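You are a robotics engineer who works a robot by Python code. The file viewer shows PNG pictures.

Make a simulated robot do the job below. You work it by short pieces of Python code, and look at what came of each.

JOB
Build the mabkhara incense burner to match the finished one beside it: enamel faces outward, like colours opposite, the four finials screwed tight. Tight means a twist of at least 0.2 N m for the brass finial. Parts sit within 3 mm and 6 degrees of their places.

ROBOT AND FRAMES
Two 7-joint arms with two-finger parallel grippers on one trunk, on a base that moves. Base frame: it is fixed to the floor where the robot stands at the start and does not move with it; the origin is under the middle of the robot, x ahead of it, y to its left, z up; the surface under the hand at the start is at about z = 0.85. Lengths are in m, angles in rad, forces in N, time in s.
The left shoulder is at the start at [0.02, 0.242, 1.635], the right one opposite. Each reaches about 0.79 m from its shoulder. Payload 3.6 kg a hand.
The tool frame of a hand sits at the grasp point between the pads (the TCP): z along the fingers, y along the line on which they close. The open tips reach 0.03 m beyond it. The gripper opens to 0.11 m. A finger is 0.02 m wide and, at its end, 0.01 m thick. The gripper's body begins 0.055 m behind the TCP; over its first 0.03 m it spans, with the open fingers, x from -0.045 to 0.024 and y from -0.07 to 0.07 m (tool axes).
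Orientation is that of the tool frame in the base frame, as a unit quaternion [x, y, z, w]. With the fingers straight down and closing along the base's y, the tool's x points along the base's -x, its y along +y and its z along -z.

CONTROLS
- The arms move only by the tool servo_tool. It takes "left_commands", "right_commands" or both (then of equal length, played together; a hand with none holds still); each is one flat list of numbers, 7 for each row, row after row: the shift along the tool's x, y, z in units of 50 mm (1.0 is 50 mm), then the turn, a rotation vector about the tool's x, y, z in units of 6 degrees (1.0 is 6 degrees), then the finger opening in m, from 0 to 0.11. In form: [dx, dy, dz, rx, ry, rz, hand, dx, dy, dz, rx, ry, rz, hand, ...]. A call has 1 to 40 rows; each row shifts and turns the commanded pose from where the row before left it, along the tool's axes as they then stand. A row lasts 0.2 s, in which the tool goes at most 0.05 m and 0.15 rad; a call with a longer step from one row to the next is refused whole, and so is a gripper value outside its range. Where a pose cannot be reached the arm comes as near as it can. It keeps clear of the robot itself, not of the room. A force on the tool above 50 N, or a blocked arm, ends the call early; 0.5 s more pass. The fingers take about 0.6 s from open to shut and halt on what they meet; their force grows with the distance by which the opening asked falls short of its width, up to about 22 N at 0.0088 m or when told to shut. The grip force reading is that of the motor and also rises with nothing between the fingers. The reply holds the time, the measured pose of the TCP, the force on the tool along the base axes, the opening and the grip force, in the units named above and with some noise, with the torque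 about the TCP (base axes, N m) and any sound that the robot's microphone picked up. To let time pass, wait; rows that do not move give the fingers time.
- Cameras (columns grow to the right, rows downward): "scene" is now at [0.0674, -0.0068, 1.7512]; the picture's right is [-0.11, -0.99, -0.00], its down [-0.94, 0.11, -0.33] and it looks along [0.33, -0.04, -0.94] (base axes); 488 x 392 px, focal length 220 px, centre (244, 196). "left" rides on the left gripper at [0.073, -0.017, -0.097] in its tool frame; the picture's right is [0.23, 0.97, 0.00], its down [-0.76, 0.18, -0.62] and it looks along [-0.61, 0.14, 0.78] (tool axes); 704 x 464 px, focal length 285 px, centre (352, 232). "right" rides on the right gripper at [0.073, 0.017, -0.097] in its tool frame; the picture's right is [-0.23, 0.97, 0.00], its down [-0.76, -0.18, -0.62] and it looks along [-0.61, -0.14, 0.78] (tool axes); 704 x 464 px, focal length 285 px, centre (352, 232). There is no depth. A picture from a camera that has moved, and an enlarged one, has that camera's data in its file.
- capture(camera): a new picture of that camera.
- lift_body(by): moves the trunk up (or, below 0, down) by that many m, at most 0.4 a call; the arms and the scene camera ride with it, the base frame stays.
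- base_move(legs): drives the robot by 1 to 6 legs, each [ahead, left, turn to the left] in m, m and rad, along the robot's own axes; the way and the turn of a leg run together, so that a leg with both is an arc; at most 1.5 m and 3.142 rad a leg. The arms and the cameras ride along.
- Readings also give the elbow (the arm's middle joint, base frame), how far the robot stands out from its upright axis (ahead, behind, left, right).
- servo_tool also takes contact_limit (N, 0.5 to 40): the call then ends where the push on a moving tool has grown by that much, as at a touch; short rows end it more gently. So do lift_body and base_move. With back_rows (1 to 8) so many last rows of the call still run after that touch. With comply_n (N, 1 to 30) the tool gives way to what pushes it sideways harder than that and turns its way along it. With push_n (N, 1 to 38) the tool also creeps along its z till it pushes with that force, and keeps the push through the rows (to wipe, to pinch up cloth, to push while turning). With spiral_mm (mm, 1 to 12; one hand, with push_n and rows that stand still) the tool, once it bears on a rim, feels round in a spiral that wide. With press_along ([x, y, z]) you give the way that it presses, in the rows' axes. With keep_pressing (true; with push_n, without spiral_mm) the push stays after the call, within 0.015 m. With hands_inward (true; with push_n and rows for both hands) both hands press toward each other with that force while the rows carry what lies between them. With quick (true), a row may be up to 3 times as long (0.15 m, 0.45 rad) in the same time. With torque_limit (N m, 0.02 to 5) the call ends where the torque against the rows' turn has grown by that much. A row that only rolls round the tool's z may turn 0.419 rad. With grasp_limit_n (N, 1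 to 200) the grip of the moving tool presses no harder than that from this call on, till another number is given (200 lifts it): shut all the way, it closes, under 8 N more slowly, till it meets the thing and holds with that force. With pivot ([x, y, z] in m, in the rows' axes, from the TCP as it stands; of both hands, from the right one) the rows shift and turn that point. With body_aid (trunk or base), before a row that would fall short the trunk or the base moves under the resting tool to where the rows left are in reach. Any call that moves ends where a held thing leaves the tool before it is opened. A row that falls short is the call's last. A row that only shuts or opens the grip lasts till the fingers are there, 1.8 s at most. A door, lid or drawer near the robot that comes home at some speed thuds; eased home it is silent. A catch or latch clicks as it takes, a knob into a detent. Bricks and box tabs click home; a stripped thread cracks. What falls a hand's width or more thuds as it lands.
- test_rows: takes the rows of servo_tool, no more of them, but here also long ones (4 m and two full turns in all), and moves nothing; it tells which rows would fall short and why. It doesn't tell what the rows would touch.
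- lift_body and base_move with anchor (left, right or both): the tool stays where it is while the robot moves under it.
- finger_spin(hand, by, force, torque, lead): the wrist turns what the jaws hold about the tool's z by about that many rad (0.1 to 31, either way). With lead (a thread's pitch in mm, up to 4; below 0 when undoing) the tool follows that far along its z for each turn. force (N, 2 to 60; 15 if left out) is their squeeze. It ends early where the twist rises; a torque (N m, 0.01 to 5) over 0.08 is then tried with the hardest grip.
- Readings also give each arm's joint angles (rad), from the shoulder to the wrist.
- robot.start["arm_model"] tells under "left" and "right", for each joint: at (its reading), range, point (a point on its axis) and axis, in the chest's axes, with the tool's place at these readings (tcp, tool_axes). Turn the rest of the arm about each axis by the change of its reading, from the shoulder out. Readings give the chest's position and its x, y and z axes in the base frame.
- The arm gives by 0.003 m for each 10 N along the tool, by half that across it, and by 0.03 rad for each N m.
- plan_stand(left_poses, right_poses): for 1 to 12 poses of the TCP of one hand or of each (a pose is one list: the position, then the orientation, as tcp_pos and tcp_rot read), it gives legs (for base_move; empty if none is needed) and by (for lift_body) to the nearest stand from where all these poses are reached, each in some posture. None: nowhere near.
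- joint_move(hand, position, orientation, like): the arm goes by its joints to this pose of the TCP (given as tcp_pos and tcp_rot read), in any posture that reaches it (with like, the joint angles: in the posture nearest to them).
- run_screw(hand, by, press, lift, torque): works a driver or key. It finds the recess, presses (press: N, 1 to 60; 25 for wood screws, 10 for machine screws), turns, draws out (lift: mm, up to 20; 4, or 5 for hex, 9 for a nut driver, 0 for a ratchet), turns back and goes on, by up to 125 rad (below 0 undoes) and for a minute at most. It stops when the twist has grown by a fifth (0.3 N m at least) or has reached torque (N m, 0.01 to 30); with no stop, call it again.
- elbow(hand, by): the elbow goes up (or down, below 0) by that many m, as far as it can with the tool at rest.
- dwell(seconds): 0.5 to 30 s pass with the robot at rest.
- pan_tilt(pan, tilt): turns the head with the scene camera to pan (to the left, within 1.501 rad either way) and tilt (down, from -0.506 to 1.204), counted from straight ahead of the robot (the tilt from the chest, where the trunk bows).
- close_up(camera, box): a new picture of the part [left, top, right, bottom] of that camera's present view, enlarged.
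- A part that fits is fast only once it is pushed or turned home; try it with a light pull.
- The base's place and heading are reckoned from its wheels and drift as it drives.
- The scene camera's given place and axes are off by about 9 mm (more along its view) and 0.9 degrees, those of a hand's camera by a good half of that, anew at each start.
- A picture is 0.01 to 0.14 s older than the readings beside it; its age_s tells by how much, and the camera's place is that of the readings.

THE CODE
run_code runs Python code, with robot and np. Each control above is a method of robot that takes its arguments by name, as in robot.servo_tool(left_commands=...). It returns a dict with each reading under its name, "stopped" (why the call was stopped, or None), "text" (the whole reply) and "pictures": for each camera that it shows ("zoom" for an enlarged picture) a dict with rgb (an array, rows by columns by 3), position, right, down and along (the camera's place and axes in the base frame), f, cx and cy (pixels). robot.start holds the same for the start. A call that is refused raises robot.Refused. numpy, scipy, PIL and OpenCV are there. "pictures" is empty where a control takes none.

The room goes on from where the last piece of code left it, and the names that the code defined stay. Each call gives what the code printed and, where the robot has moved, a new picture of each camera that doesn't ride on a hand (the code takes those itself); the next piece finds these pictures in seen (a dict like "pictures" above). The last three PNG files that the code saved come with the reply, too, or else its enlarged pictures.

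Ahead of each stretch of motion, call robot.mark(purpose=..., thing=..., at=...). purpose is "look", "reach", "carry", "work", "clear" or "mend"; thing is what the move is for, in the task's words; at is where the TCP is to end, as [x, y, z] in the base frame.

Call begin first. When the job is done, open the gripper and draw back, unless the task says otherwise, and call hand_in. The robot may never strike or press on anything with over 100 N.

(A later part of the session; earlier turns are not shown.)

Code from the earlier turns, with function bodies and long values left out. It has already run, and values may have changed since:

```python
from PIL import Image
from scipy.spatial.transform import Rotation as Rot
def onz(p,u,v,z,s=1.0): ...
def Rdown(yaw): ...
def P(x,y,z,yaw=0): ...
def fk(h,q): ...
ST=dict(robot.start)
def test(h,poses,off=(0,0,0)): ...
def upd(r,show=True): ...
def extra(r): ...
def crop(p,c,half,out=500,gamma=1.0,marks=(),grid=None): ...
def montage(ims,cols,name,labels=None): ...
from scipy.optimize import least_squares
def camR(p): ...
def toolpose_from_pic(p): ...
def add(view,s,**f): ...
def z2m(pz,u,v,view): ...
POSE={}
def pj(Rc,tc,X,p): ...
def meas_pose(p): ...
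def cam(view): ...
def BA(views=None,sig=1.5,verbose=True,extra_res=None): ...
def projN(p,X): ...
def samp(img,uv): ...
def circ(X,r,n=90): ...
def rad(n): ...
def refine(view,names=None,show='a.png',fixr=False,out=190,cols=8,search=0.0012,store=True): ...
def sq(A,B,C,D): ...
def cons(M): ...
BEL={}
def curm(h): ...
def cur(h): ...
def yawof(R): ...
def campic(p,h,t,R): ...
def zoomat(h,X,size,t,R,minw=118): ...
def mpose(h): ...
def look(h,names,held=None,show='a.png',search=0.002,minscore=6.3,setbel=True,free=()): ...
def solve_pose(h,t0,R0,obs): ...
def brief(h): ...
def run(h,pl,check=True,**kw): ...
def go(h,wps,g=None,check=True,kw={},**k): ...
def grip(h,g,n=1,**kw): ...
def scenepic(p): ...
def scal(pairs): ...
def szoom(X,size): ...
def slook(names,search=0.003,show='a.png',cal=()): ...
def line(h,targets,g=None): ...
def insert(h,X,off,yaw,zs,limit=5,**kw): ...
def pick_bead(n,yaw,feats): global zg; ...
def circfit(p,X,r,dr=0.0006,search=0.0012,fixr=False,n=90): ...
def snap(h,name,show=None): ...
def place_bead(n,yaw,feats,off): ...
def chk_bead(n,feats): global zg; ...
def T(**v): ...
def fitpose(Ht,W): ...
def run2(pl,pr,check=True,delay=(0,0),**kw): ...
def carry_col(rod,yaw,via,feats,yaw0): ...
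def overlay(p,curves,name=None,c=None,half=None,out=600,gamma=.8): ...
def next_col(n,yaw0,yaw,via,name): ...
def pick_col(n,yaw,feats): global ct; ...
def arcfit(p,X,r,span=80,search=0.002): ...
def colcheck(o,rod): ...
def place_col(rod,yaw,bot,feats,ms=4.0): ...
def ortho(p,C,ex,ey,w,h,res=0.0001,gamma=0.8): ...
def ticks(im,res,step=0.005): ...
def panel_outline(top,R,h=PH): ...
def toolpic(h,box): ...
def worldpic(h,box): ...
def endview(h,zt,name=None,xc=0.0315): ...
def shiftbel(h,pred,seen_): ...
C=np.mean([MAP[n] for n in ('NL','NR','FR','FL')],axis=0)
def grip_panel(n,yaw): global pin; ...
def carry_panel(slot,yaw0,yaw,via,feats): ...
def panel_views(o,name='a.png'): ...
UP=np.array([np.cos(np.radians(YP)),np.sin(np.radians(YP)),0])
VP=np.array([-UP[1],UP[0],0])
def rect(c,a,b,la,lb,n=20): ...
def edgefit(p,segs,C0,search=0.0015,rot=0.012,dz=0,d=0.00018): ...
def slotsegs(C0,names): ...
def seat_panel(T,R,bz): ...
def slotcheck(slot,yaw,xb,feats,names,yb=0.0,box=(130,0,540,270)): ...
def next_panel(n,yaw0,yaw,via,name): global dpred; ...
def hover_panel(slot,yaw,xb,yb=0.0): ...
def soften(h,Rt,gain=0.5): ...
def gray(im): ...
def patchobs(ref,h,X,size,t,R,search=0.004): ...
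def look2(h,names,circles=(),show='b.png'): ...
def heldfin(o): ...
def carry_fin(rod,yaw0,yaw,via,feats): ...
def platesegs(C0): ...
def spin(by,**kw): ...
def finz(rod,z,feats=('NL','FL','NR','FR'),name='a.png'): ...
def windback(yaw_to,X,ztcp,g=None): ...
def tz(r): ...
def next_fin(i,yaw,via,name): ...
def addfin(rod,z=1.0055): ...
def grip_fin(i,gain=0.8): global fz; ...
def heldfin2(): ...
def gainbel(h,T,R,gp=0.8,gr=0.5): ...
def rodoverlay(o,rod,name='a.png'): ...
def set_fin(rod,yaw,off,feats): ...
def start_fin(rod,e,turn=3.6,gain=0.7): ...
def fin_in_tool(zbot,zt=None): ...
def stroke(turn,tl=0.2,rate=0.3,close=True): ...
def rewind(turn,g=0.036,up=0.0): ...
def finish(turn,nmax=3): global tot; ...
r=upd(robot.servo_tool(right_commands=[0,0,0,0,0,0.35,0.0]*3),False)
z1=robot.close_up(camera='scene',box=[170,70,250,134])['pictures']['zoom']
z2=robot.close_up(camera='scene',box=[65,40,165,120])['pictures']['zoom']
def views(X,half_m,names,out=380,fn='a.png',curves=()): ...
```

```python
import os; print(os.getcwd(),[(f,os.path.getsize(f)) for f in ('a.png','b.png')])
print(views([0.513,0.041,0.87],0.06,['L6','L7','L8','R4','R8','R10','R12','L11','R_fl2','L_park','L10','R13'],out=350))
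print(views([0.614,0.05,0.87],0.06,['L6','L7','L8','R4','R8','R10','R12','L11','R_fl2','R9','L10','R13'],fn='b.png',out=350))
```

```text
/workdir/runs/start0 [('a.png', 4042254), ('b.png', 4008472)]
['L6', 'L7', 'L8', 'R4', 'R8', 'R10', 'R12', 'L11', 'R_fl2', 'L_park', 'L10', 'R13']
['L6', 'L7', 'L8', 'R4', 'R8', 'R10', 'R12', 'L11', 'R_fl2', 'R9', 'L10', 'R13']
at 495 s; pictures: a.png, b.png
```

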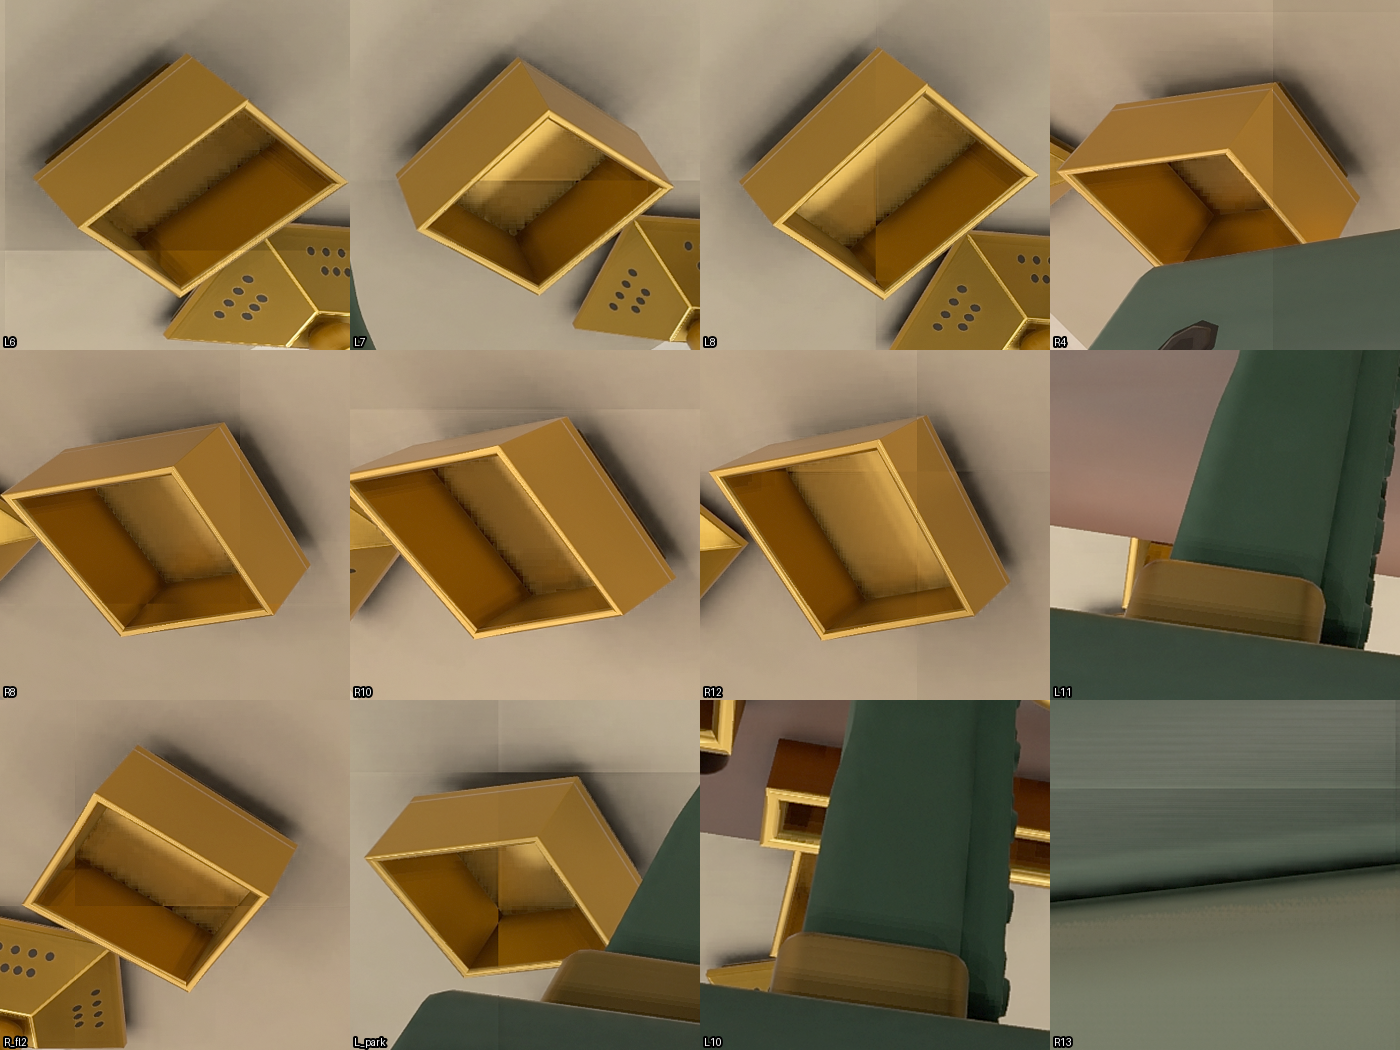

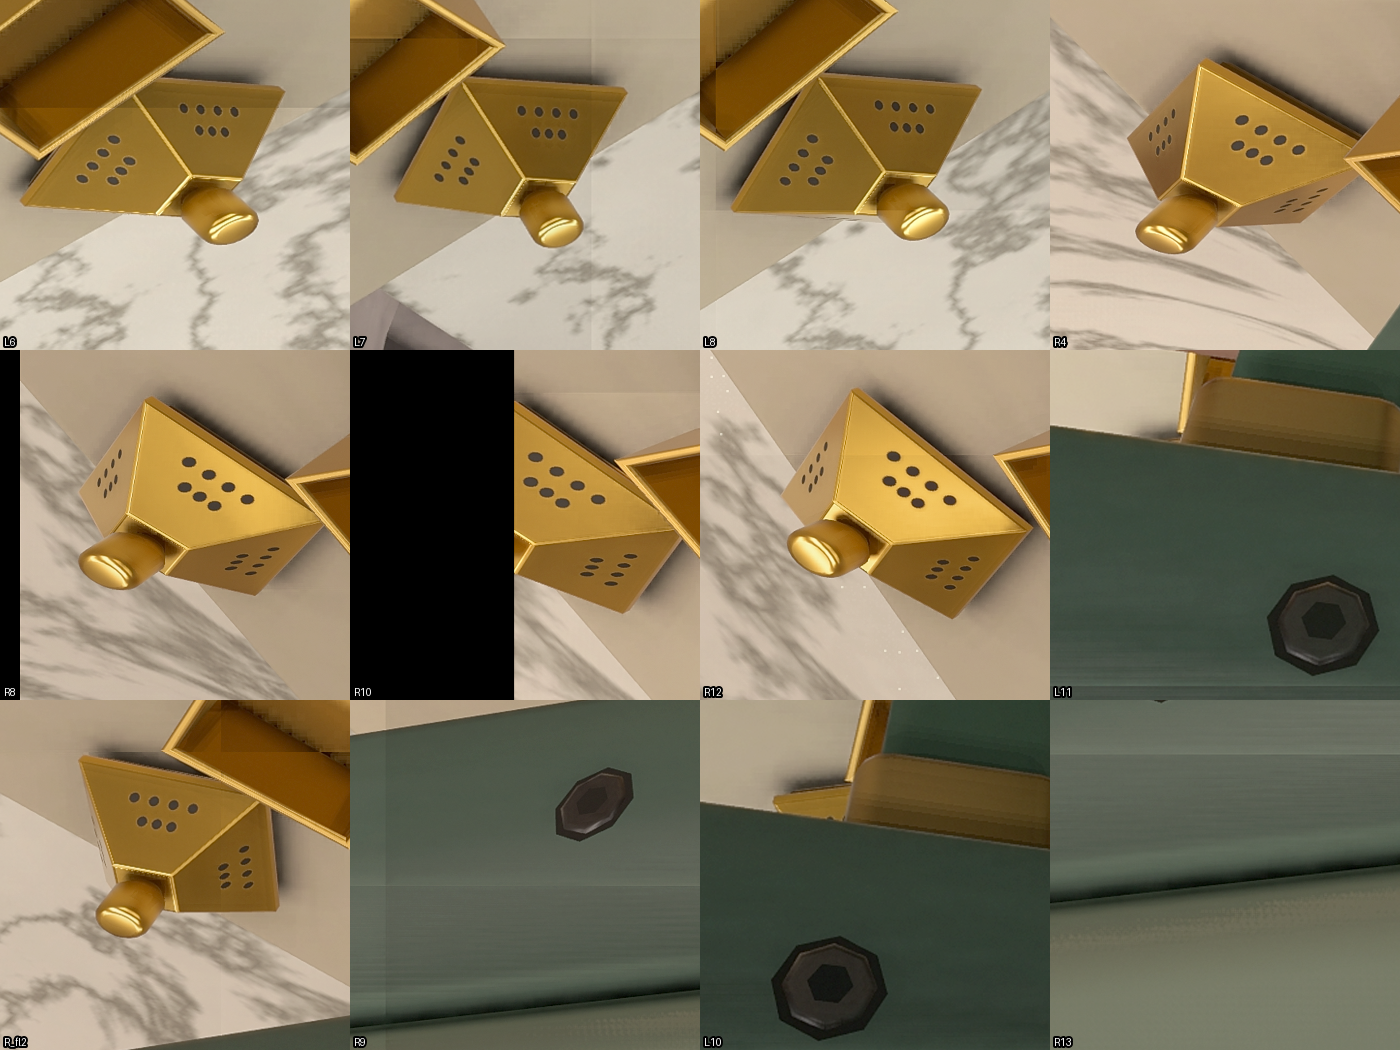

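```python
def tile(n,X,u,v,half_m=0.06,out=350):
    p=cam(n); X=np.array(X); d=(X-p['position'])@p['along']; c=projN(p,X); h=half_m*p['f']/d
    return c-h+np.array([u%out,v%out])*2*h/out
def sq(c,yaw,h,z):
    u=np.array([np.cos(yaw),np.sin(yaw)]); v=np.array([-u[1],u[0]])
    return {k:np.array([*(np.array(c)+a*h*u+b*h*v),z]) for k,(a,b) in dict(NL=(-1,1),FL=(1,1),FR=(1,-1),NR=(-1,-1)).items()}
Xc=[0.513,0.041,0.87]
cupobs={'L6':dict(NL=(247,101),FL=(347,183),FR=(181,297),NR=(80,229),bNL=(188,53),bNR=(35,177)),
'L7':dict(NL=(548,110),FL=(672,186),FR=(540,294),NR=(417,230),bNL=(519,58),bNR=(397,176)),
'L8':dict(NL=(925,85),FL=(1036,175),FR=(885,298),NR=(775,225),bNL=(881,47),bNR=(740,181)),
'R8':dict(NR=(174,467),NL=(274,614),FL=(123,636),FR=(1,496),bNR=(224,422),bNL=(310,565)),
'R12':dict(NR=(879,439),NL=(974,614),FL=(823,640),FR=(709,472),bNR=(925,415),bNL=(1009,580)),
'R_fl2':dict(NR=(95,793),NL=(268,897),FL=(189,992),FR=(23,903),bNR=(138,745),bNL=(297,845))}
def cupres(x):
    top=sq(x[:2],x[2],x[3],x[4]); bot=sq(x[:2],x[2],x[3],x[5]); r=[]
    for i,(n,d) in enumerate(cupobs.items()):
        off=x[6+2*i:8+2*i]
        for k,uv in d.items():
            Xw=bot[k[1:]] if k[0]=='b' else top[k]; r+=list(projN(cam(n),Xw)+off-tile(n,Xc,*uv))
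        r+=list(off/3.)
    return np.array(r)
s=least_squares(cupres,[0.513,0.041,0.2,0.0285,0.889,0.86]+[0]*12,x_scale=[1e-3]*6+[1]*12); print('cup',s.x[:6],np.degrees(s.x[2]),s.x[6:].round(1),np.sqrt((s.fun**2).mean())); CUP=s.x[:6]
Xl=[0.614,0.05,0.87]
# lid frame: yaw ~ -38 deg ; corners named in that frame
lidobs={'L6':dict(NR=(27,204),NL=(134,96),FL=(284,92),tNL=(192,177),tNR=(161,212),tFL=(239,180),k=(228,228)),
'L7':dict(NR=(397,200),NL=(463,85),FL=(626,93),tNL=(524,180),tNR=(503,214),tFL=(574,182),k=(559,230)),
'R8':dict(NR=(150,403),NL=(321,526),FL=(256,595),FR=(79,491),tNR=(129,515),tNL=(188,549),tFL=(165,573),k=(110,571)),
'R12':dict(NR=(855,394),NL=(1029,528),FL=(953,618),FR=(781,494),tNR=(838,503),tNL=(891,546),tFL=(866,570),k=(814,555)),
'R_fl2':dict(NR=(81,762),NL=(258,802),FL=(276,910),tNR=(113,866),tNL=(173,874),tFL=(176,911),k=(120,919))}
def lidres(x):
    top=sq(x[:2],x[2],x[5],x[6]); bot=sq(x[:2],x[2],x[3],x[4]); r=[]
    for i,(n,d) in enumerate(lidobs.items()):
        off=x[8+2*i:10+2*i]
        for k,uv in d.items():
            Xw=np.array([x[0],x[1],x[7]]) if k=='k' else top[k[1:]] if k[0]=='t' else bot[k]; r+=list(projN(cam(n),Xw)+off-tile(n,Xl,*uv))
        r+=list(off/3.)
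    return np.array(r)
s=least_squares(lidres,[0.614,0.05,0.65,0.0285,0.856,0.009,0.878,0.8925]+[0]*10,x_scale=[1e-3]*8+[1]*10); print('lid',s.x[:8],np.degrees(s.x[2]),s.x[8:].round(1),np.sqrt((s.fun**2).mean())); LID=s.x[:8]
```

```text
cup [0.5108 0.0403 0.1984 0.0286 0.8902 0.8609] 11.370042011422706 [ 3.6 -2.1  3.6 -2.6  3.8 -2.4 -0.8  1.   0.4  2.1 -6.8 -8. ] 1.0960777301125415
lid [0.6111 0.0482 0.6563 0.028  0.8605 0.0083 0.8835 0.8979] 37.60463018310447 [ 4.4 -2.1  3.4 -4.1  2.6  2.2  5.5  3.8 -7.6 -8.8] 2.623252683166749
at 495 s; pictures: none, as the robot has not moved
```

```python
def TP(G,az,tilt,flip,depth):
    """grip point G, fingers leaning toward azimuth az by tilt; flip: camera on the far side; depth: grip point beyond TCP"""
    R=Rdown(np.radians(az+(180 if flip else 0)))*Rot.from_euler('y',np.radians(tilt if flip else -tilt))
    return list(np.array(G)-R.apply([0,0,depth]))+list(R.as_quat())
def ps(h,poses):
    r=robot.plan_stand(**{h+'_poses':[[float(v) for v in q] for q in poses]}); return r['text'][:200].replace('\n',' | ')
Gc=[CUP[0],CUP[1],0.876]; Gl=[LID[0],LID[1],0.892]; Pc=[C[0],C[1],1.02]; Pl=[C[0],C[1],1.069]
print(np.round(Rot.from_quat(TP(Gl,30,30,True,0.02)[3:]).as_matrix(),2))
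for h,azl,dl in (('right',24,66.4),('left',-17,-23.6)):
    for tilt in (0,20,30,40,50):
        for flip in (False,True):
            print(h,tilt,flip,'cup:',ps(h,[TP(Gc,11.4,tilt,flip,0.018),TP(Pc,14,tilt,flip,0.018)]),' lid:',ps(h,[TP(Gl,azl,tilt,flip,0.022),TP(Pl,azl+dl,tilt,flip,0.022)]))
```

```text
[[ 0.75  0.5   0.43]
 [ 0.43 -0.87  0.25]
 [ 0.5   0.   -0.87]]
right 0 False cup: legs: [[0.0, 0.075, 0.0], [0.0, 0.0, 0.262]] | by: -0.2  lid: legs: [[0.0, 0.075, 0.0], [0.0, 0.0, 1.047]] | by: -0.3
right 0 True cup: legs: [[0.0, 0.075, 0.0], [0.0, 0.0, 0.262]] | by: -0.2  lid: legs: [[0.0, 0.075, 0.0], [0.0, 0.0, 1.047]] | by: -0.3
right 20 False cup: legs: [[-0.075, 0.075, 0.0]] | by: -0.4  lid: legs: [[0.0, -0.075, 0.0], [0.0, 0.0, 0.524]] | by: -0.3
right 20 True cup: legs: [] | by: -0.2  lid: legs: [[0.0, -0.075, 0.0], [0.0, 0.0, 0.524]] | by: -0.3
right 30 False cup: legs: [[-0.075, 0.075, 0.0]] | by: -0.3  lid: legs: [] | by: -0.4
right 30 True cup: legs: [] | by: -0.2  lid: legs: [] | by: -0.4
right 40 False cup: legs: [[-0.075, 0.0, 0.0]] | by: -0.3  lid: legs: [] | by: -0.3
right 40 True cup: legs: [[-0.075, 0.0, 0.0]] | by: -0.3  lid: legs: [] | by: -0.3
right 50 False cup: legs: [[-0.075, 0.0, 0.0]] | by: -0.2  lid: legs: [] | by: -0.3
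right 50 True cup: legs: [[-0.075, 0.0, 0.0]] | by: -0.2  lid: legs: [] | by: -0.3
left 0 False cup: legs: [[0.0, 0.0, -0.262]] | by: -0.2  lid: legs: [[0.0, 0.0, -0.524]] | by: -0.3
left 0 True cup: legs: [[0.0, 0.0, -0.262]] | by: -0.2  lid: legs: [[0.0, 0.0, -0.524]] | by: -0.3
left 20 False cup: legs: [[0.0, 0.0, -0.262]] | by: -0.1  lid: legs: [[0.0, 0.0, -0.262]] | by: -0.2
left 20 True cup: legs: [[0.0, 0.0, -0.262]] | by: -0.1  lid: legs: [[0.0, 0.0, -0.262]] | by: -0.2
left 30 False cup: legs: [[0.0, 0.0, -0.262]] | by: -0.1  lid: legs: [[0.0, -0.075, 0.0]] | by: -0.3
left 30 True cup: legs: [[0.0, -0.075, 0.0]] | by: -0.1  lid: legs: [[0.0, -0.075, 0.0]] | by: -0.3
left 40 False cup: legs: [[-0.075, -0.075, 0.0]] | by: -0.2  lid: legs: [[0.0, -0.075, 0.0]] | by: -0.3
left 40 True cup: legs: [[-0.075, -0.075, 0.0]] | by: -0.2  lid: legs: [[0.0, -0.075, 0.0]] | by: -0.3
left 50 False cup: legs: [[-0.075, -0.075, 0.0]] | by: -0.2  lid: legs: [[-0.075, -0.075, 0.0]] | by: -0.3
left 50 True cup: legs: [[-0.075, -0.075, 0.0]] | by: -0.2  lid: legs: [[-0.075, -0.075, 0.0]] | by: -0.3
at 495 s; pictures: scene
```

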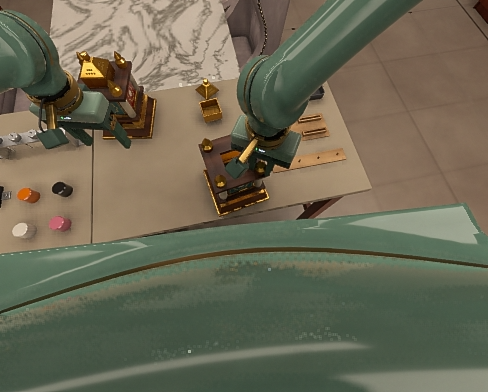

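```python
off=np.array([-0.075,0,0])
def tt(poses):
    r=test('left',poses,off); return r['text'][:230]
cupP=[P(0.45,0.14,1.06,0),P(CUP[0],CUP[1],0.97,11.4),P(CUP[0],CUP[1],0.893,11.4)]
print('cup pick',tt(cupP))
for yaw in (14,-76,-166):
    print('cup place',yaw,tt(cupP+[P(CUP[0],CUP[1],0.97,11.4),P(0.42,0.03,1.10,(11.4+yaw)/2),P(C[0],C[1],1.11,yaw),P(C[0],C[1],1.037,yaw)]))
for tilt in (10,15,20,25,30,35):
  for az in (-17,):
    a=[P(0.42,0.1,1.1,-10),TP([0.58,0.055,0.98],az,tilt,False,0.022),TP([LID[0],LID[1],0.93],az,tilt,False,0.022),TP(Gl,az,tilt,False,0.022)]
    print('lid',tilt,az,tt(a))
    for daz in (-23.6,-113.6):
        print('    place',daz,tt(a+[TP([0.45,0.03,1.12],az+daz/2,tilt,False,0.022),TP([C[0],C[1],1.12],az+daz,tilt,False,0.022),TP(Pl,az+daz,tilt,False,0.022)]))
sp_=scenepic(robot.capture(camera='scene')['pictures']['scene'])
print([onz(sp_,u,v,0.85).round(3) for u,v in((372,189),(300,202),(150,232),(90,243))])
```

```text
cup pick every row is in reach
cup place 14 left hand would fall short: row 6, 7 (row 6: the arm would meet the other arm; short by 0.147 m and 0.017 rad; the last pose is in reach with the trunk moved by 0.15 m; with body_aid the robot looks for a place from which the rows
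cup place -76 left hand would fall short: row 6, 7 (row 6: the arm would meet the other arm; short by 0.1 m and 0.471 rad; the last pose is in reach with the trunk moved by 0.15 m; with body_aid the robot looks for a place from which the rows a
cup place -166 left hand would fall short: row 6, 7 (row 6: the arm would meet the other arm; short by 0.084 m and 0.785 rad; the last pose is in reach with the trunk moved by 0.15 m; with body_aid the robot looks for a place from which the rows
lid 10 -17 left hand would fall short: row 4 (row 4: the arm is stretched; short by 0.023 m and 0.0 rad; the last pose is in reach with the trunk moved by -0.15 m; with body_aid the robot looks for a place from which the rows are in reach)
    place -23.6 left hand would fall short: row 4, 6, 7 (row 4: the arm is stretched; short by 0.023 m and 0.0 rad; the last pose is in reach with the trunk moved by -0.2 m; with body_aid the robot looks for a place from which the rows are in rea
    place -113.6 left hand would fall short: row 4, 6, 7 (row 4: the arm is stretched; short by 0.023 m and 0.0 rad; the last pose is in reach with the trunk moved by -0.2 m; with body_aid the robot looks for a place from which the rows are in rea
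lid 15 -17 every row is in reach
    place -23.6 left hand would fall short: row 6, 7 (row 6: the arm would meet the other arm; short by 0.12 m and 0.122 rad; the last pose is in reach with the trunk moved by 0.2 m; with body_aid the robot looks for a place from which the rows a
    place -113.6 left hand would fall short: row 6, 7 (row 6: the arm would meet the other arm; short by 0.064 m and 0.332 rad; the last pose is in reach with the trunk moved by 0.05 m; with body_aid the robot looks for a place from which the rows
lid 20 -17 every row is in reach
    place -23.6 left hand would fall short: row 6, 7 (row 6: the arm would meet the other arm; short by 0.119 m and 0.122 rad; the last pose is in reach with the trunk moved by 0.15 m; with body_aid the robot looks for a place from which the rows
    place -113.6 left hand would fall short: row 6, 7 (row 6: the arm would meet the other arm; short by 0.05 m and 0.262 rad; the last pose is in reach with the trunk moved by 0.05 m; with body_aid the robot looks for a place from which the rows 
lid 25 -17 every row is in reach
    place -23.6 left hand would fall short: row 6, 7 (row 6: the arm would meet the other arm; short by 0.119 m and 0.122 rad; the last pose is in reach with the trunk moved by 0.2 m; with body_aid the robot looks for a place from which the rows 
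    place -113.6 left hand would fall short: row 6, 7 (row 6: the arm would meet the other arm; short by 0.038 m and 0.192 rad; another posture of the arm reaches the last pose; with body_aid the robot looks for a place from which the rows are in 
lid 30 -17 every row is in reach
    place -23.6 left hand would fall short: row 6, 7 (row 6: the arm would meet the other arm; short by 0.116 m and 0.122 rad; the last pose is in reach with the trunk moved by 0.2 m; with body_aid the robot looks for a place from which the rows 
    place -113.6 left hand would fall short: row 6 (row 6: the arm would meet the other arm; short by 0.005 m and 0.017 rad; another posture of the arm reaches the last pose; with body_aid the robot looks for a place from which the rows are in rea
lid 35 -17 every row is in reach
    place -23.6 left hand would fall short: row 6, 7 (row 6: the arm would meet the other arm; short by 0.107 m and 0.122 rad; the last pose is in reach with the trunk moved by 0.2 m; with body_aid the robot looks for a place from which the rows 
    place -113.6 every row is in reach
[array([ 0.203, -0.406,  0.85 ]), array([ 0.187, -0.188,  0.85 ]), array([0.148, 0.234, 0.85 ]), array([0.136, 0.393, 0.85 ])]
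at 495 s; pictures: scene
```

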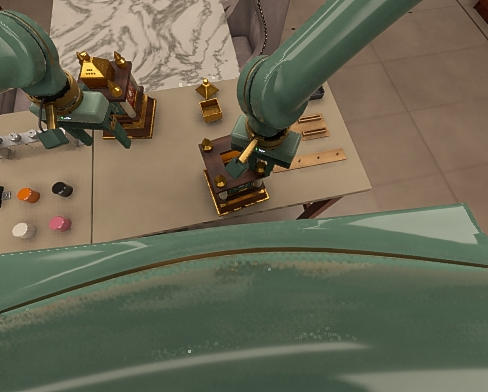

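```python
robot.mark(purpose='clear',thing='near right finial',at=[0.24,-0.33,1.12])
grip('right',0.044)
t,R=cur('right')
go('right',[P(t[0],t[1],1.09,yawof(R)),P(t[0],t[1]-0.01,1.125,yawof(R)+12)],step=0.04,rstep=0.14,blend=0.02)
o=look('right',['finFR','tipFR','finFL','tipFL','finNL','tipNL','finNR','tipNR'],show='b.png',search=0.003,minscore=4.8)
p=snap('right','R_top','a.png')
go('right',[P(0.24,-0.33,1.12,10)],step=0.045,rstep=0.14)
```

```text
right t 495.8 p [ 0.2265 -0.0673  1.0394] yaw -29.29 tilt [-2.4 -1.4] F [-0.1, -0.2, 0.0] T [-0.02, 0.01, 0.02] w 0.0441 gf 0.0 
   q [1.962, 0.211, -2.276, 2.171, 1.787, -1.019, 2.641] elb [0.2579, -0.2863, 1.4159] chest [-0.0566, 0.0012, 1.3323] stopped None
  >> left_mean force: [0.23, 0.23, -0.36]
  >> right_mean force: [-1.03, -0.16, 0.63]
  >> right joints allow a turn about the tool's z of: [0.349, -5.76]
   meas-target mm [ 1.3 -1.   0.3] rows 1
right t 497.0 p [ 0.2253 -0.0768  1.1252] yaw -16.91 tilt [ 5.6 -2.9] F [0.2, -1.0, 0.1] T [-0.04, -0.01, -0.02] w 0.0441 gf 0.1 
   q [2.175, 0.339, -2.135, 2.262, 2.105, -1.161, 2.32] elb [0.2305, -0.3229, 1.4738] chest [-0.0559, 0.0, 1.3259] stopped None
  >> right joints allow a turn about the tool's z of: [1.396, -6.283]
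   meas-target mm [ 0.1 -0.5  0.2] rows 4
loc [ 0.2262 -0.0772  1.1251] yaw -16.80 tilt [ 6.0808 -3.5305] | vs meas mm [ 0.3079 -0.2081 -0.5006] mrad [ 0.1423 -0.249   1.4071]
    vs belief mm [ 0.9635 -0.8579  0.0803] mrad [-3.5102 -6.0926 -6.6907]
    res px {'finFL': [0.1, -0.0], 'tipFL': [-0.0, -0.0], 'tipNL': [-0.1, 0.1], 'finNR': [0.1, -0.1], 'tipNR': [-0.0, -0.0]}
right t 498.8 p [ 0.2387 -0.3294  1.1212] yaw 9.87 tilt [-6.8  9.4] F [-0.1, -0.6, 0.0] T [-0.02, 0.01, 0.01] w 0.0441 gf 0.0 
   q [2.164, 1.377, -2.18, 2.334, 2.133, -1.735, 1.285] elb [0.0466, -0.5431, 1.3482] chest [-0.0545, 0.0004, 1.32] stopped None
  >> right joints allow a turn about the tool's z of: [1.745, -4.363]
   meas-target mm [-1.3  0.6  1.2] rows 7
at 499 s; pictures: scene, b.png, a.png
```

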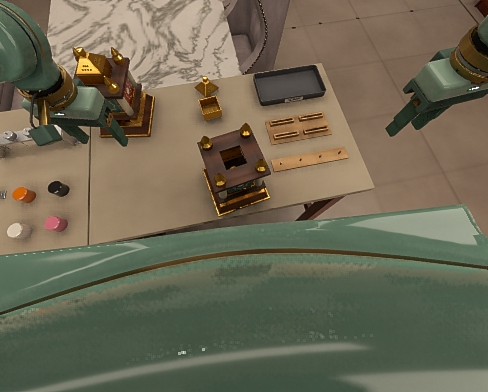

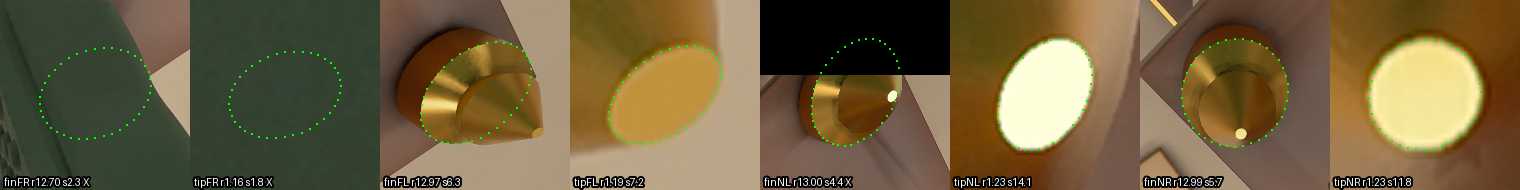

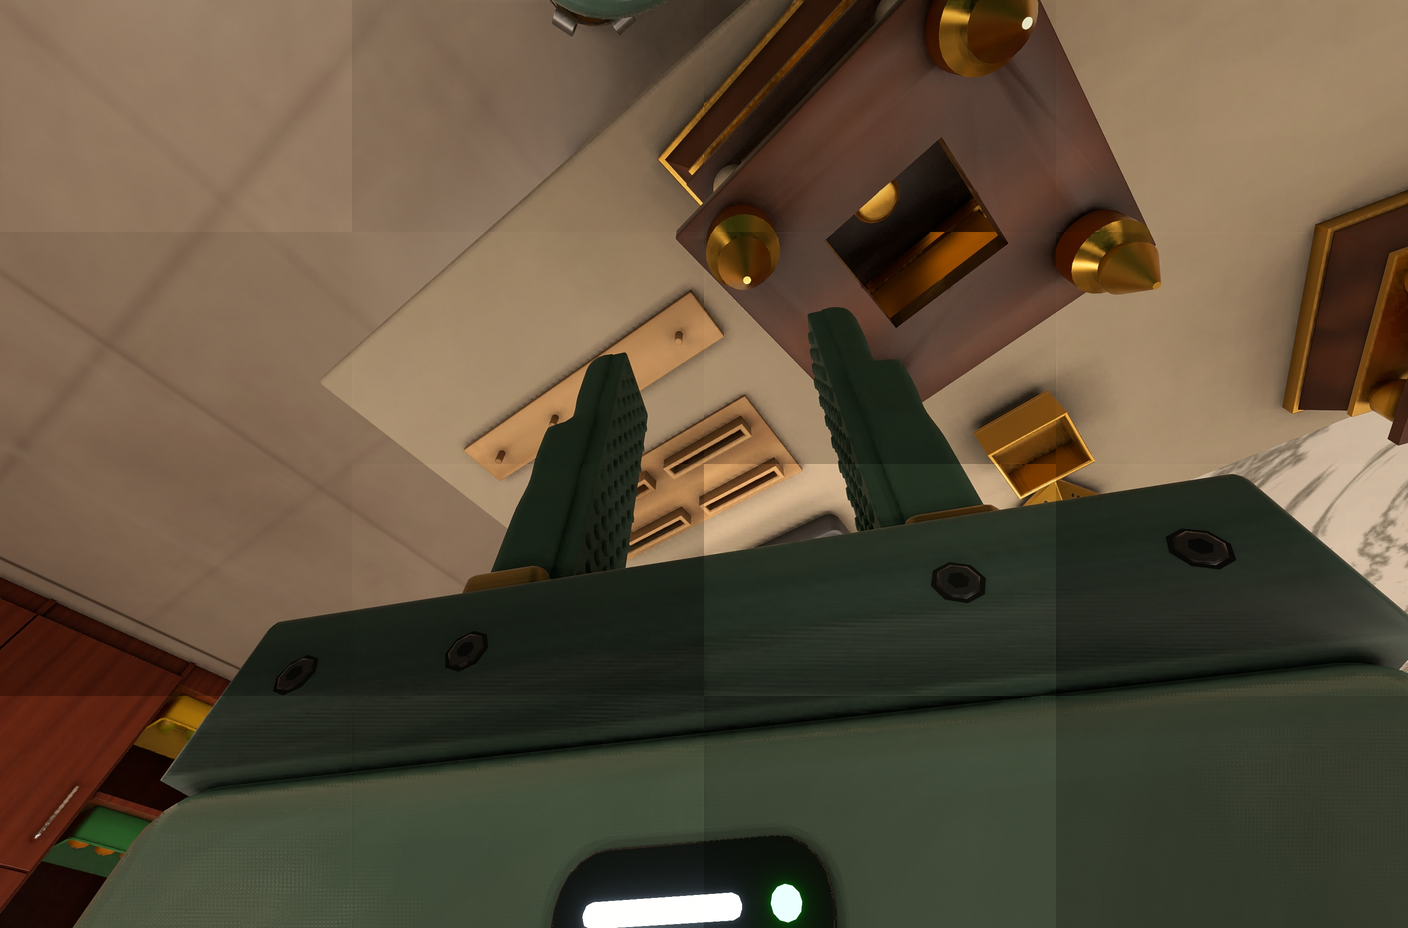

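```python
p=cam('R_top'); ims=[]
for zt in (1.0045,1.005,1.0055):
    C0=np.array([C[0],C[1],zt])
    for nm,segs in (('hole',rect(C0,UP,VP,0.0245,0.0245)),('outer',rect(C0,UP,VP,0.06375,0.06375)),('both',platesegs(C0))):
        x,sc,pts=edgefit(p,segs,C0); print(zt,nm,np.round(x*1000,2),round(sc,2))
        if zt==1.0055 and nm=='hole': ims.append(overlay(p,[pts],out=600))
C0=np.array([C[0],C[1],1.0055])
for hh in (0.024,0.0243,0.0246,0.0249,0.0252):
    x,sc,pts=edgefit(p,rect(C0,UP,VP,hh,hh),C0); print(hh,np.round(x*1000,2),round(sc,2))
ims.append(ortho(p,C0,np.append(-VP[:2],0),np.append(-UP[:2],0),0.06,0.06))
montage(ims,2,'a.png')
for yaw in (14,-76,-166):
    print('cup place',yaw,tt(cupP+[P(CUP[0],CUP[1],0.97,11.4),P(0.42,0.03,1.10,(11.4+yaw)/2),P(C[0],C[1],1.11,yaw),P(C[0],C[1],1.037,yaw)]))
for tilt in (18,22):
  for az in (-17,-30,-45):
    a=[P(0.42,0.1,1.1,-10),TP([0.58,0.055,0.98],az,tilt,False,0.022),TP([LID[0],LID[1],0.93],az,tilt,False,0.022),TP(Gl,az,tilt,False,0.022)]
    print('lid',tilt,az,tt(a))
    for daz in (-23.6,-113.6):
        print('    place',daz,tt(a+[TP([0.45,0.03,1.12],az+daz/2,tilt,False,0.022),TP([C[0],C[1],1.12],az+daz,tilt,False,0.022),TP(Pl,az+daz,tilt,False,0.022)]))
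```

```text
1.0045 hole [ 0.65  0.61 -0.47] 7.71
1.0045 outer [0.57 0.63 1.22] 6.16
1.0045 both [0.59 0.63 1.05] 6.55
1.005 hole [ 0.43  0.53 -0.3 ] 7.58
1.005 outer [0.41 0.52 0.04] 6.71
1.005 both [ 0.41  0.53 -0.03] 6.94
1.0055 hole [ 0.22  0.44 -0.45] 7.21
1.0055 outer [ 0.01  0.33 -2.6 ] 6.02
1.0055 both [ 0.16  0.38 -3.12] 6.27
0.024 [0.46 0.87 0.06] 6.42
0.0243 [ 0.19  0.47 -0.96] 7.39
0.0246 [0.25 0.39 0.32] 6.06
0.0249 [-0.17 -0.17 -0.09] 4.96
0.0252 [-0.4  -0.54 -0.74] 4.96
cup place 14 left hand would fall short: row 6, 7 (row 6: the arm would meet the robot's body; short by 0.011 m and 0.0 rad; the last pose is in reach with the trunk moved by 0.05 m; with body_aid the robot looks for a place from which the row
cup place -76 every row is in reach
cup place -166 every row is in reach
lid 18 -17 every row is in reach
    place -23.6 left hand would fall short: row 6, 7 (row 6: the arm would meet the robot's body; short by 0.045 m and 0.052 rad; the last pose is in reach with the trunk moved by 0.15 m; with body_aid the robot looks for a place from which the r
    place -113.6 every row is in reach
lid 18 -30 every row is in reach
    place -23.6 left hand would fall short: row 6, 7 (row 6: the arm would meet the robot's body; short by 0.02 m and 0.017 rad; the last pose is in reach with the trunk moved by 0.1 m; with body_aid the robot looks for a place from which the row
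    place -113.6 every row is in reach
lid 18 -45 every row is in reach
    place -23.6 every row is in reach
    place -113.6 every row is in reach
lid 22 -17 every row is in reach
    place -23.6 left hand would fall short: row 6, 7 (row 6: the arm would meet the robot's body; short by 0.049 m and 0.052 rad; the last pose is in reach with the trunk moved by 0.15 m; with body_aid the robot looks for a place from which the r
    place -113.6 every row is in reach
lid 22 -30 every row is in reach
    place -23.6 left hand would fall short: row 6, 7 (row 6: the arm would meet the robot's body; short by 0.023 m and 0.017 rad; the last pose is in reach with the trunk moved by 0.15 m; with body_aid the robot looks for a place from which the r
    place -113.6 every row is in reach
lid 22 -45 every row is in reach
    place -23.6 every row is in reach
    place -113.6 every row is in reach
at 499 s; pictures: scene, a.png
```

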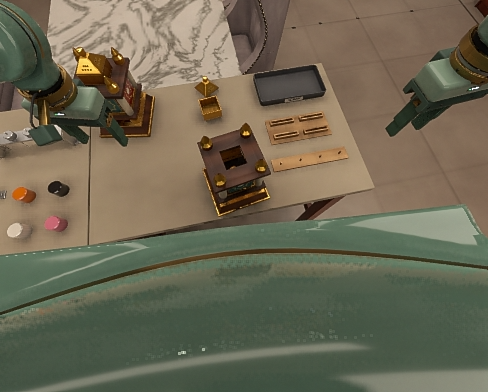

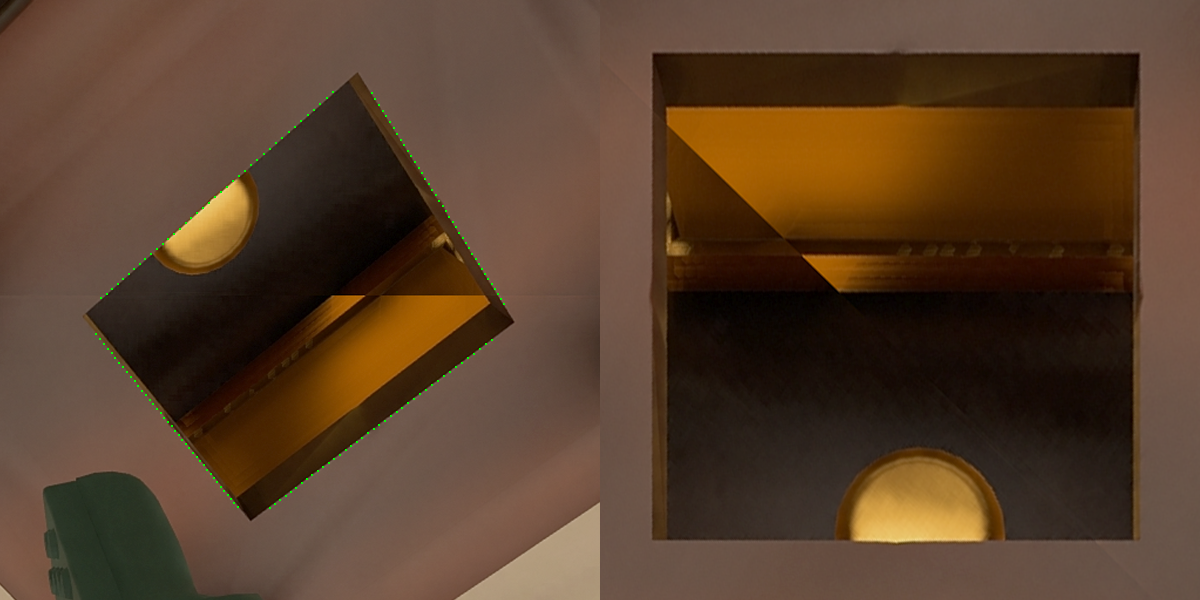

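```python
HOLE=np.array([C[0]+0.00041,C[1]+0.00053,1.005])
robot.mark(purpose='reach',thing='brass cup',at=[float(CUP[0]),float(CUP[1]),0.893])
r=upd(robot.base_move(legs=[[0.075,0,0]]),False); BEL['left']=None; BEL['right']=None; brief('left'); brief('right'); extra(r); print(ST['robot x, y, heading'])
```

```text
left t 500.8 p [0.3933 0.2587 1.0506] yaw -9.98 tilt [4.5 5.6] F [-0.4, 0.1, -0.2] T [-0.01, -0.01, -0.01] w 0.075 gf 0.0 
   q [1.15, 0.99, -1.25, 2.049, 1.946, -1.972, 1.485] elb [0.2145, 0.4883, 1.2345] chest [0.0184, 0.0002, 1.3179] stopped None
right t 500.8 p [ 0.3123 -0.3303  1.1203] yaw 9.75 tilt [-8.7  7.3] F [0.2, -0.4, -0.4] T [0.0, -0.01, 0.0] w 0.0441 gf 0.1 
   q [2.164, 1.372, -2.182, 2.334, 2.131, -1.735, 1.29] elb [0.1202, -0.5423, 1.3482] chest [0.0184, 0.0002, 1.3179] stopped None
[0.0005, 0.0037, 0.0]
at 501 s; pictures: scene
```

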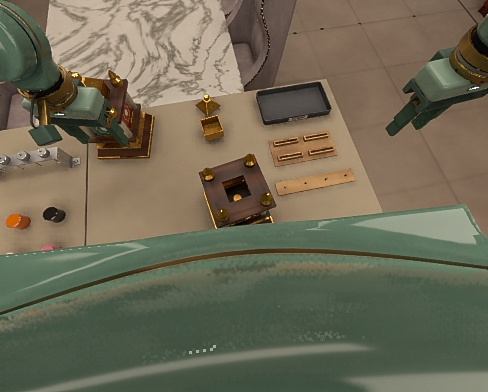

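```python
go('left',[P(0.41,0.17,1.05,-3),P(0.49,0.07,1.0,8),P(CUP[0],CUP[1],0.94,11.4)],g=0.085,step=0.04,rstep=0.13,blend=0.03)
def uv2(yaw): return np.array([np.cos(yaw),np.sin(yaw),0]),np.array([-np.sin(yaw),np.cos(yaw),0])
def cupsegs(C0,yaw,ho=0.0285,hi=0.0265,body=0.029,near=None):
    u,v=uv2(yaw); s=rect(C0,u,v,ho,ho)+rect(C0,u,v,hi,hi); return s
t0,R0,_=mpose('left'); C0=np.array([CUP[0],CUP[1],0.889])
z=zoomat('left',C0,0.05,t0,R0); p=campic(z,'left',t0,R0)
x,sc,pts=edgefit(p,cupsegs(C0,CUP[2]),C0,search=0.004,rot=0.02); print(x*1000,sc)
overlay(p,[pts],'a.png',out=900)
```

```text
left t 503.1 p [0.5095 0.0412 0.9417] yaw 11.25 tilt [-2.  -0.2] F [-0.3, -0.1, 0.5] T [-0.03, -0.02, -0.05] w 0.0849 gf 0.1 
   q [1.133, 0.122, -1.351, 1.068, 1.62, -1.765, 1.663] elb [0.3142, 0.2538, 1.176] chest [0.0188, 0.0002, 1.3184] stopped None
  >> left joints allow a turn about the tool's z of: [4.538, -1.222]
   meas-target mm [-1.3  0.9  1.7] rows 9
[ 1.1076  2.3368 -1.9348] 5.815511703491211
at 503 s; pictures: scene, a.png
```

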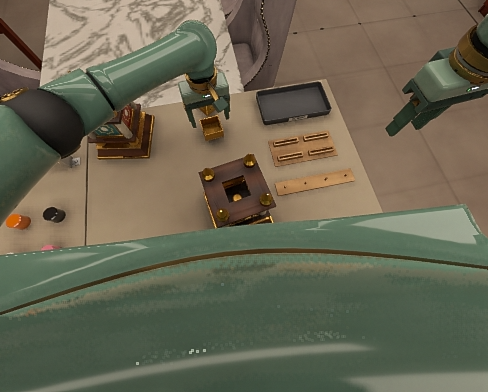

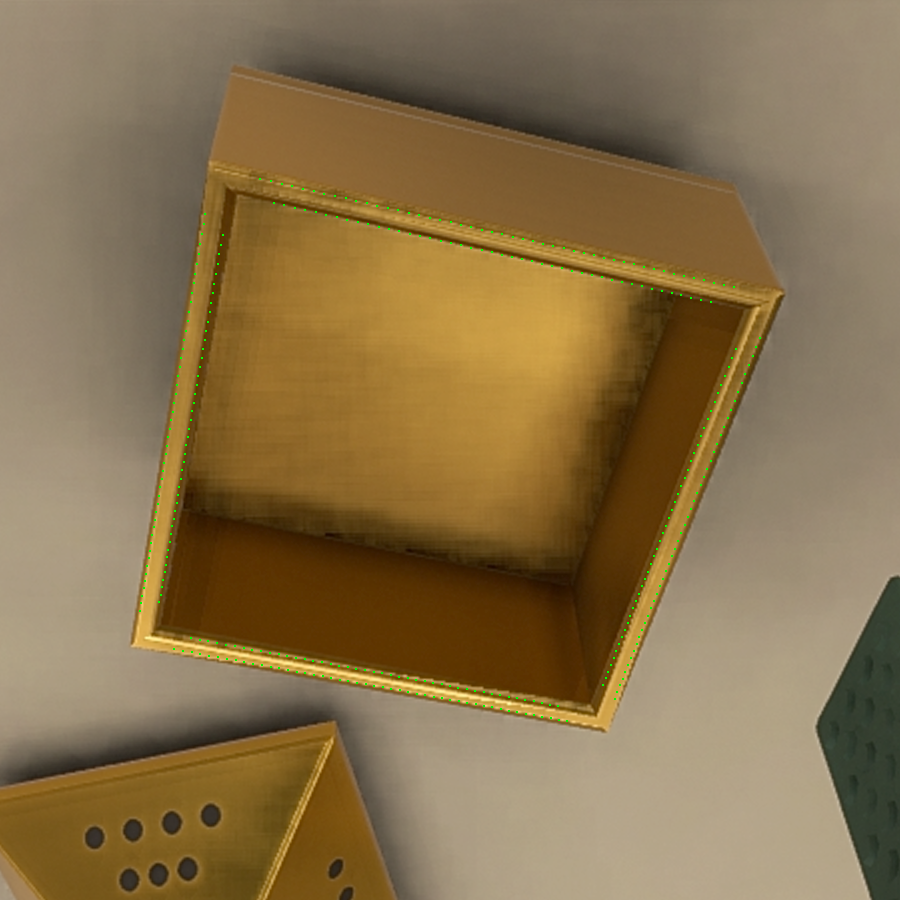

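```python
A=projN(p,pts); c_=(A.max(0)+A.min(0))/2; h_=(A.max(0)-A.min(0)).max()*0.7+8
px=lambda u,v:c_-h_+np.array([u,v])*2*h_/900
ob=dict(NR=px(209,163),NL=px(783,291),FL=px(607,731),FR=px(131,645),bNR=px(233,65),bNL=px(736,187))
def cres(x,half=None,zt=None):
    hh=half or x[3]; z=zt or x[3]
    top=sq(x[:2],x[2],hh,z); bot=sq(x[:2],x[2],hh,z-x[4])
    return np.concatenate([projN(p,bot[k[1:]] if k[0]=='b' else top[k])-uv for k,uv in ob.items()])
for kw,x3 in ((dict(half=0.0286),0.889),(dict(zt=0.889),0.0286),(dict(zt=0.888),0.0286)):
    s=least_squares(cres,[0.512,0.042,0.2,x3,0.029],kwargs=kw,x_scale=1e-3); print(kw,s.x*1000,np.degrees(s.x[2]),np.abs(s.fun).max())
print(t0,R0.as_quat())
```

```text
{'half': 0.0286} [510.7283  42.1674 198.0853 891.0936  28.7237] 11.349451961280387 0.8525631312160371
{'zt': 0.889} [511.8189  42.7295 198.0853  29.      29.1255] 11.349451972542186 0.8525631670661014
{'zt': 0.888} [512.3398  42.998  198.0853  29.1911  29.3174] 11.3494519726867 0.8525631714606092
[0.5095 0.0412 0.9411] [-0.0985  0.9951 -0.0004 -0.0013]
at 503 s; pictures: none, as the robot has not moved
```

```python
CUPC=np.array([0.5118,0.0427,0.889]); YC=np.radians(11.35)
BEL['left']=(t0,R0)
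go('left',[P(CUPC[0],CUPC[1],0.8965,11.35)],step=0.02)
def sqtool(h,Ct,yaw=0.0,half=0.029,name='a.png',R_=None,mosa=False):
    """zoom on a level square (centre Ct in the flipped tool frame)"""
    F=Rdown(0); p=campic(zoomat(h,np.array(Ct),half*1.75,np.zeros(3),F),h,np.zeros(3),F); return p
t1,R1,_=mpose('left')
p=snap('left','L_cup1','a.png'); POSE['L_cup1']=(t1,R1.as_matrix()); p=cam('L_cup1')
u,v=uv2(YC); segs=rect(CUPC,u,v,0.029,0.029)
overlay(p,[np.linspace(a,b,40) for a,b in segs],'b.png',out=900)
```

```text
left t 504.2 p [0.5126 0.0446 0.8965] yaw 11.25 tilt [-2.  -0.2] F [0.1, 0.0, 0.0] T [-0.02, 0.0, -0.04] w 0.0849 gf 0.1 
   q [1.072, 0.068, -1.354, 0.913, 1.52, -1.634, 1.527] elb [0.3093, 0.2342, 1.1591] chest [0.0189, 0.0, 1.3184] stopped None
  >> left joints allow a turn about the tool's z of: [4.538, -1.396]
   meas-target mm [0.8 1.9 0. ] rows 4
at 504 s; pictures: scene, a.png, b.png
```

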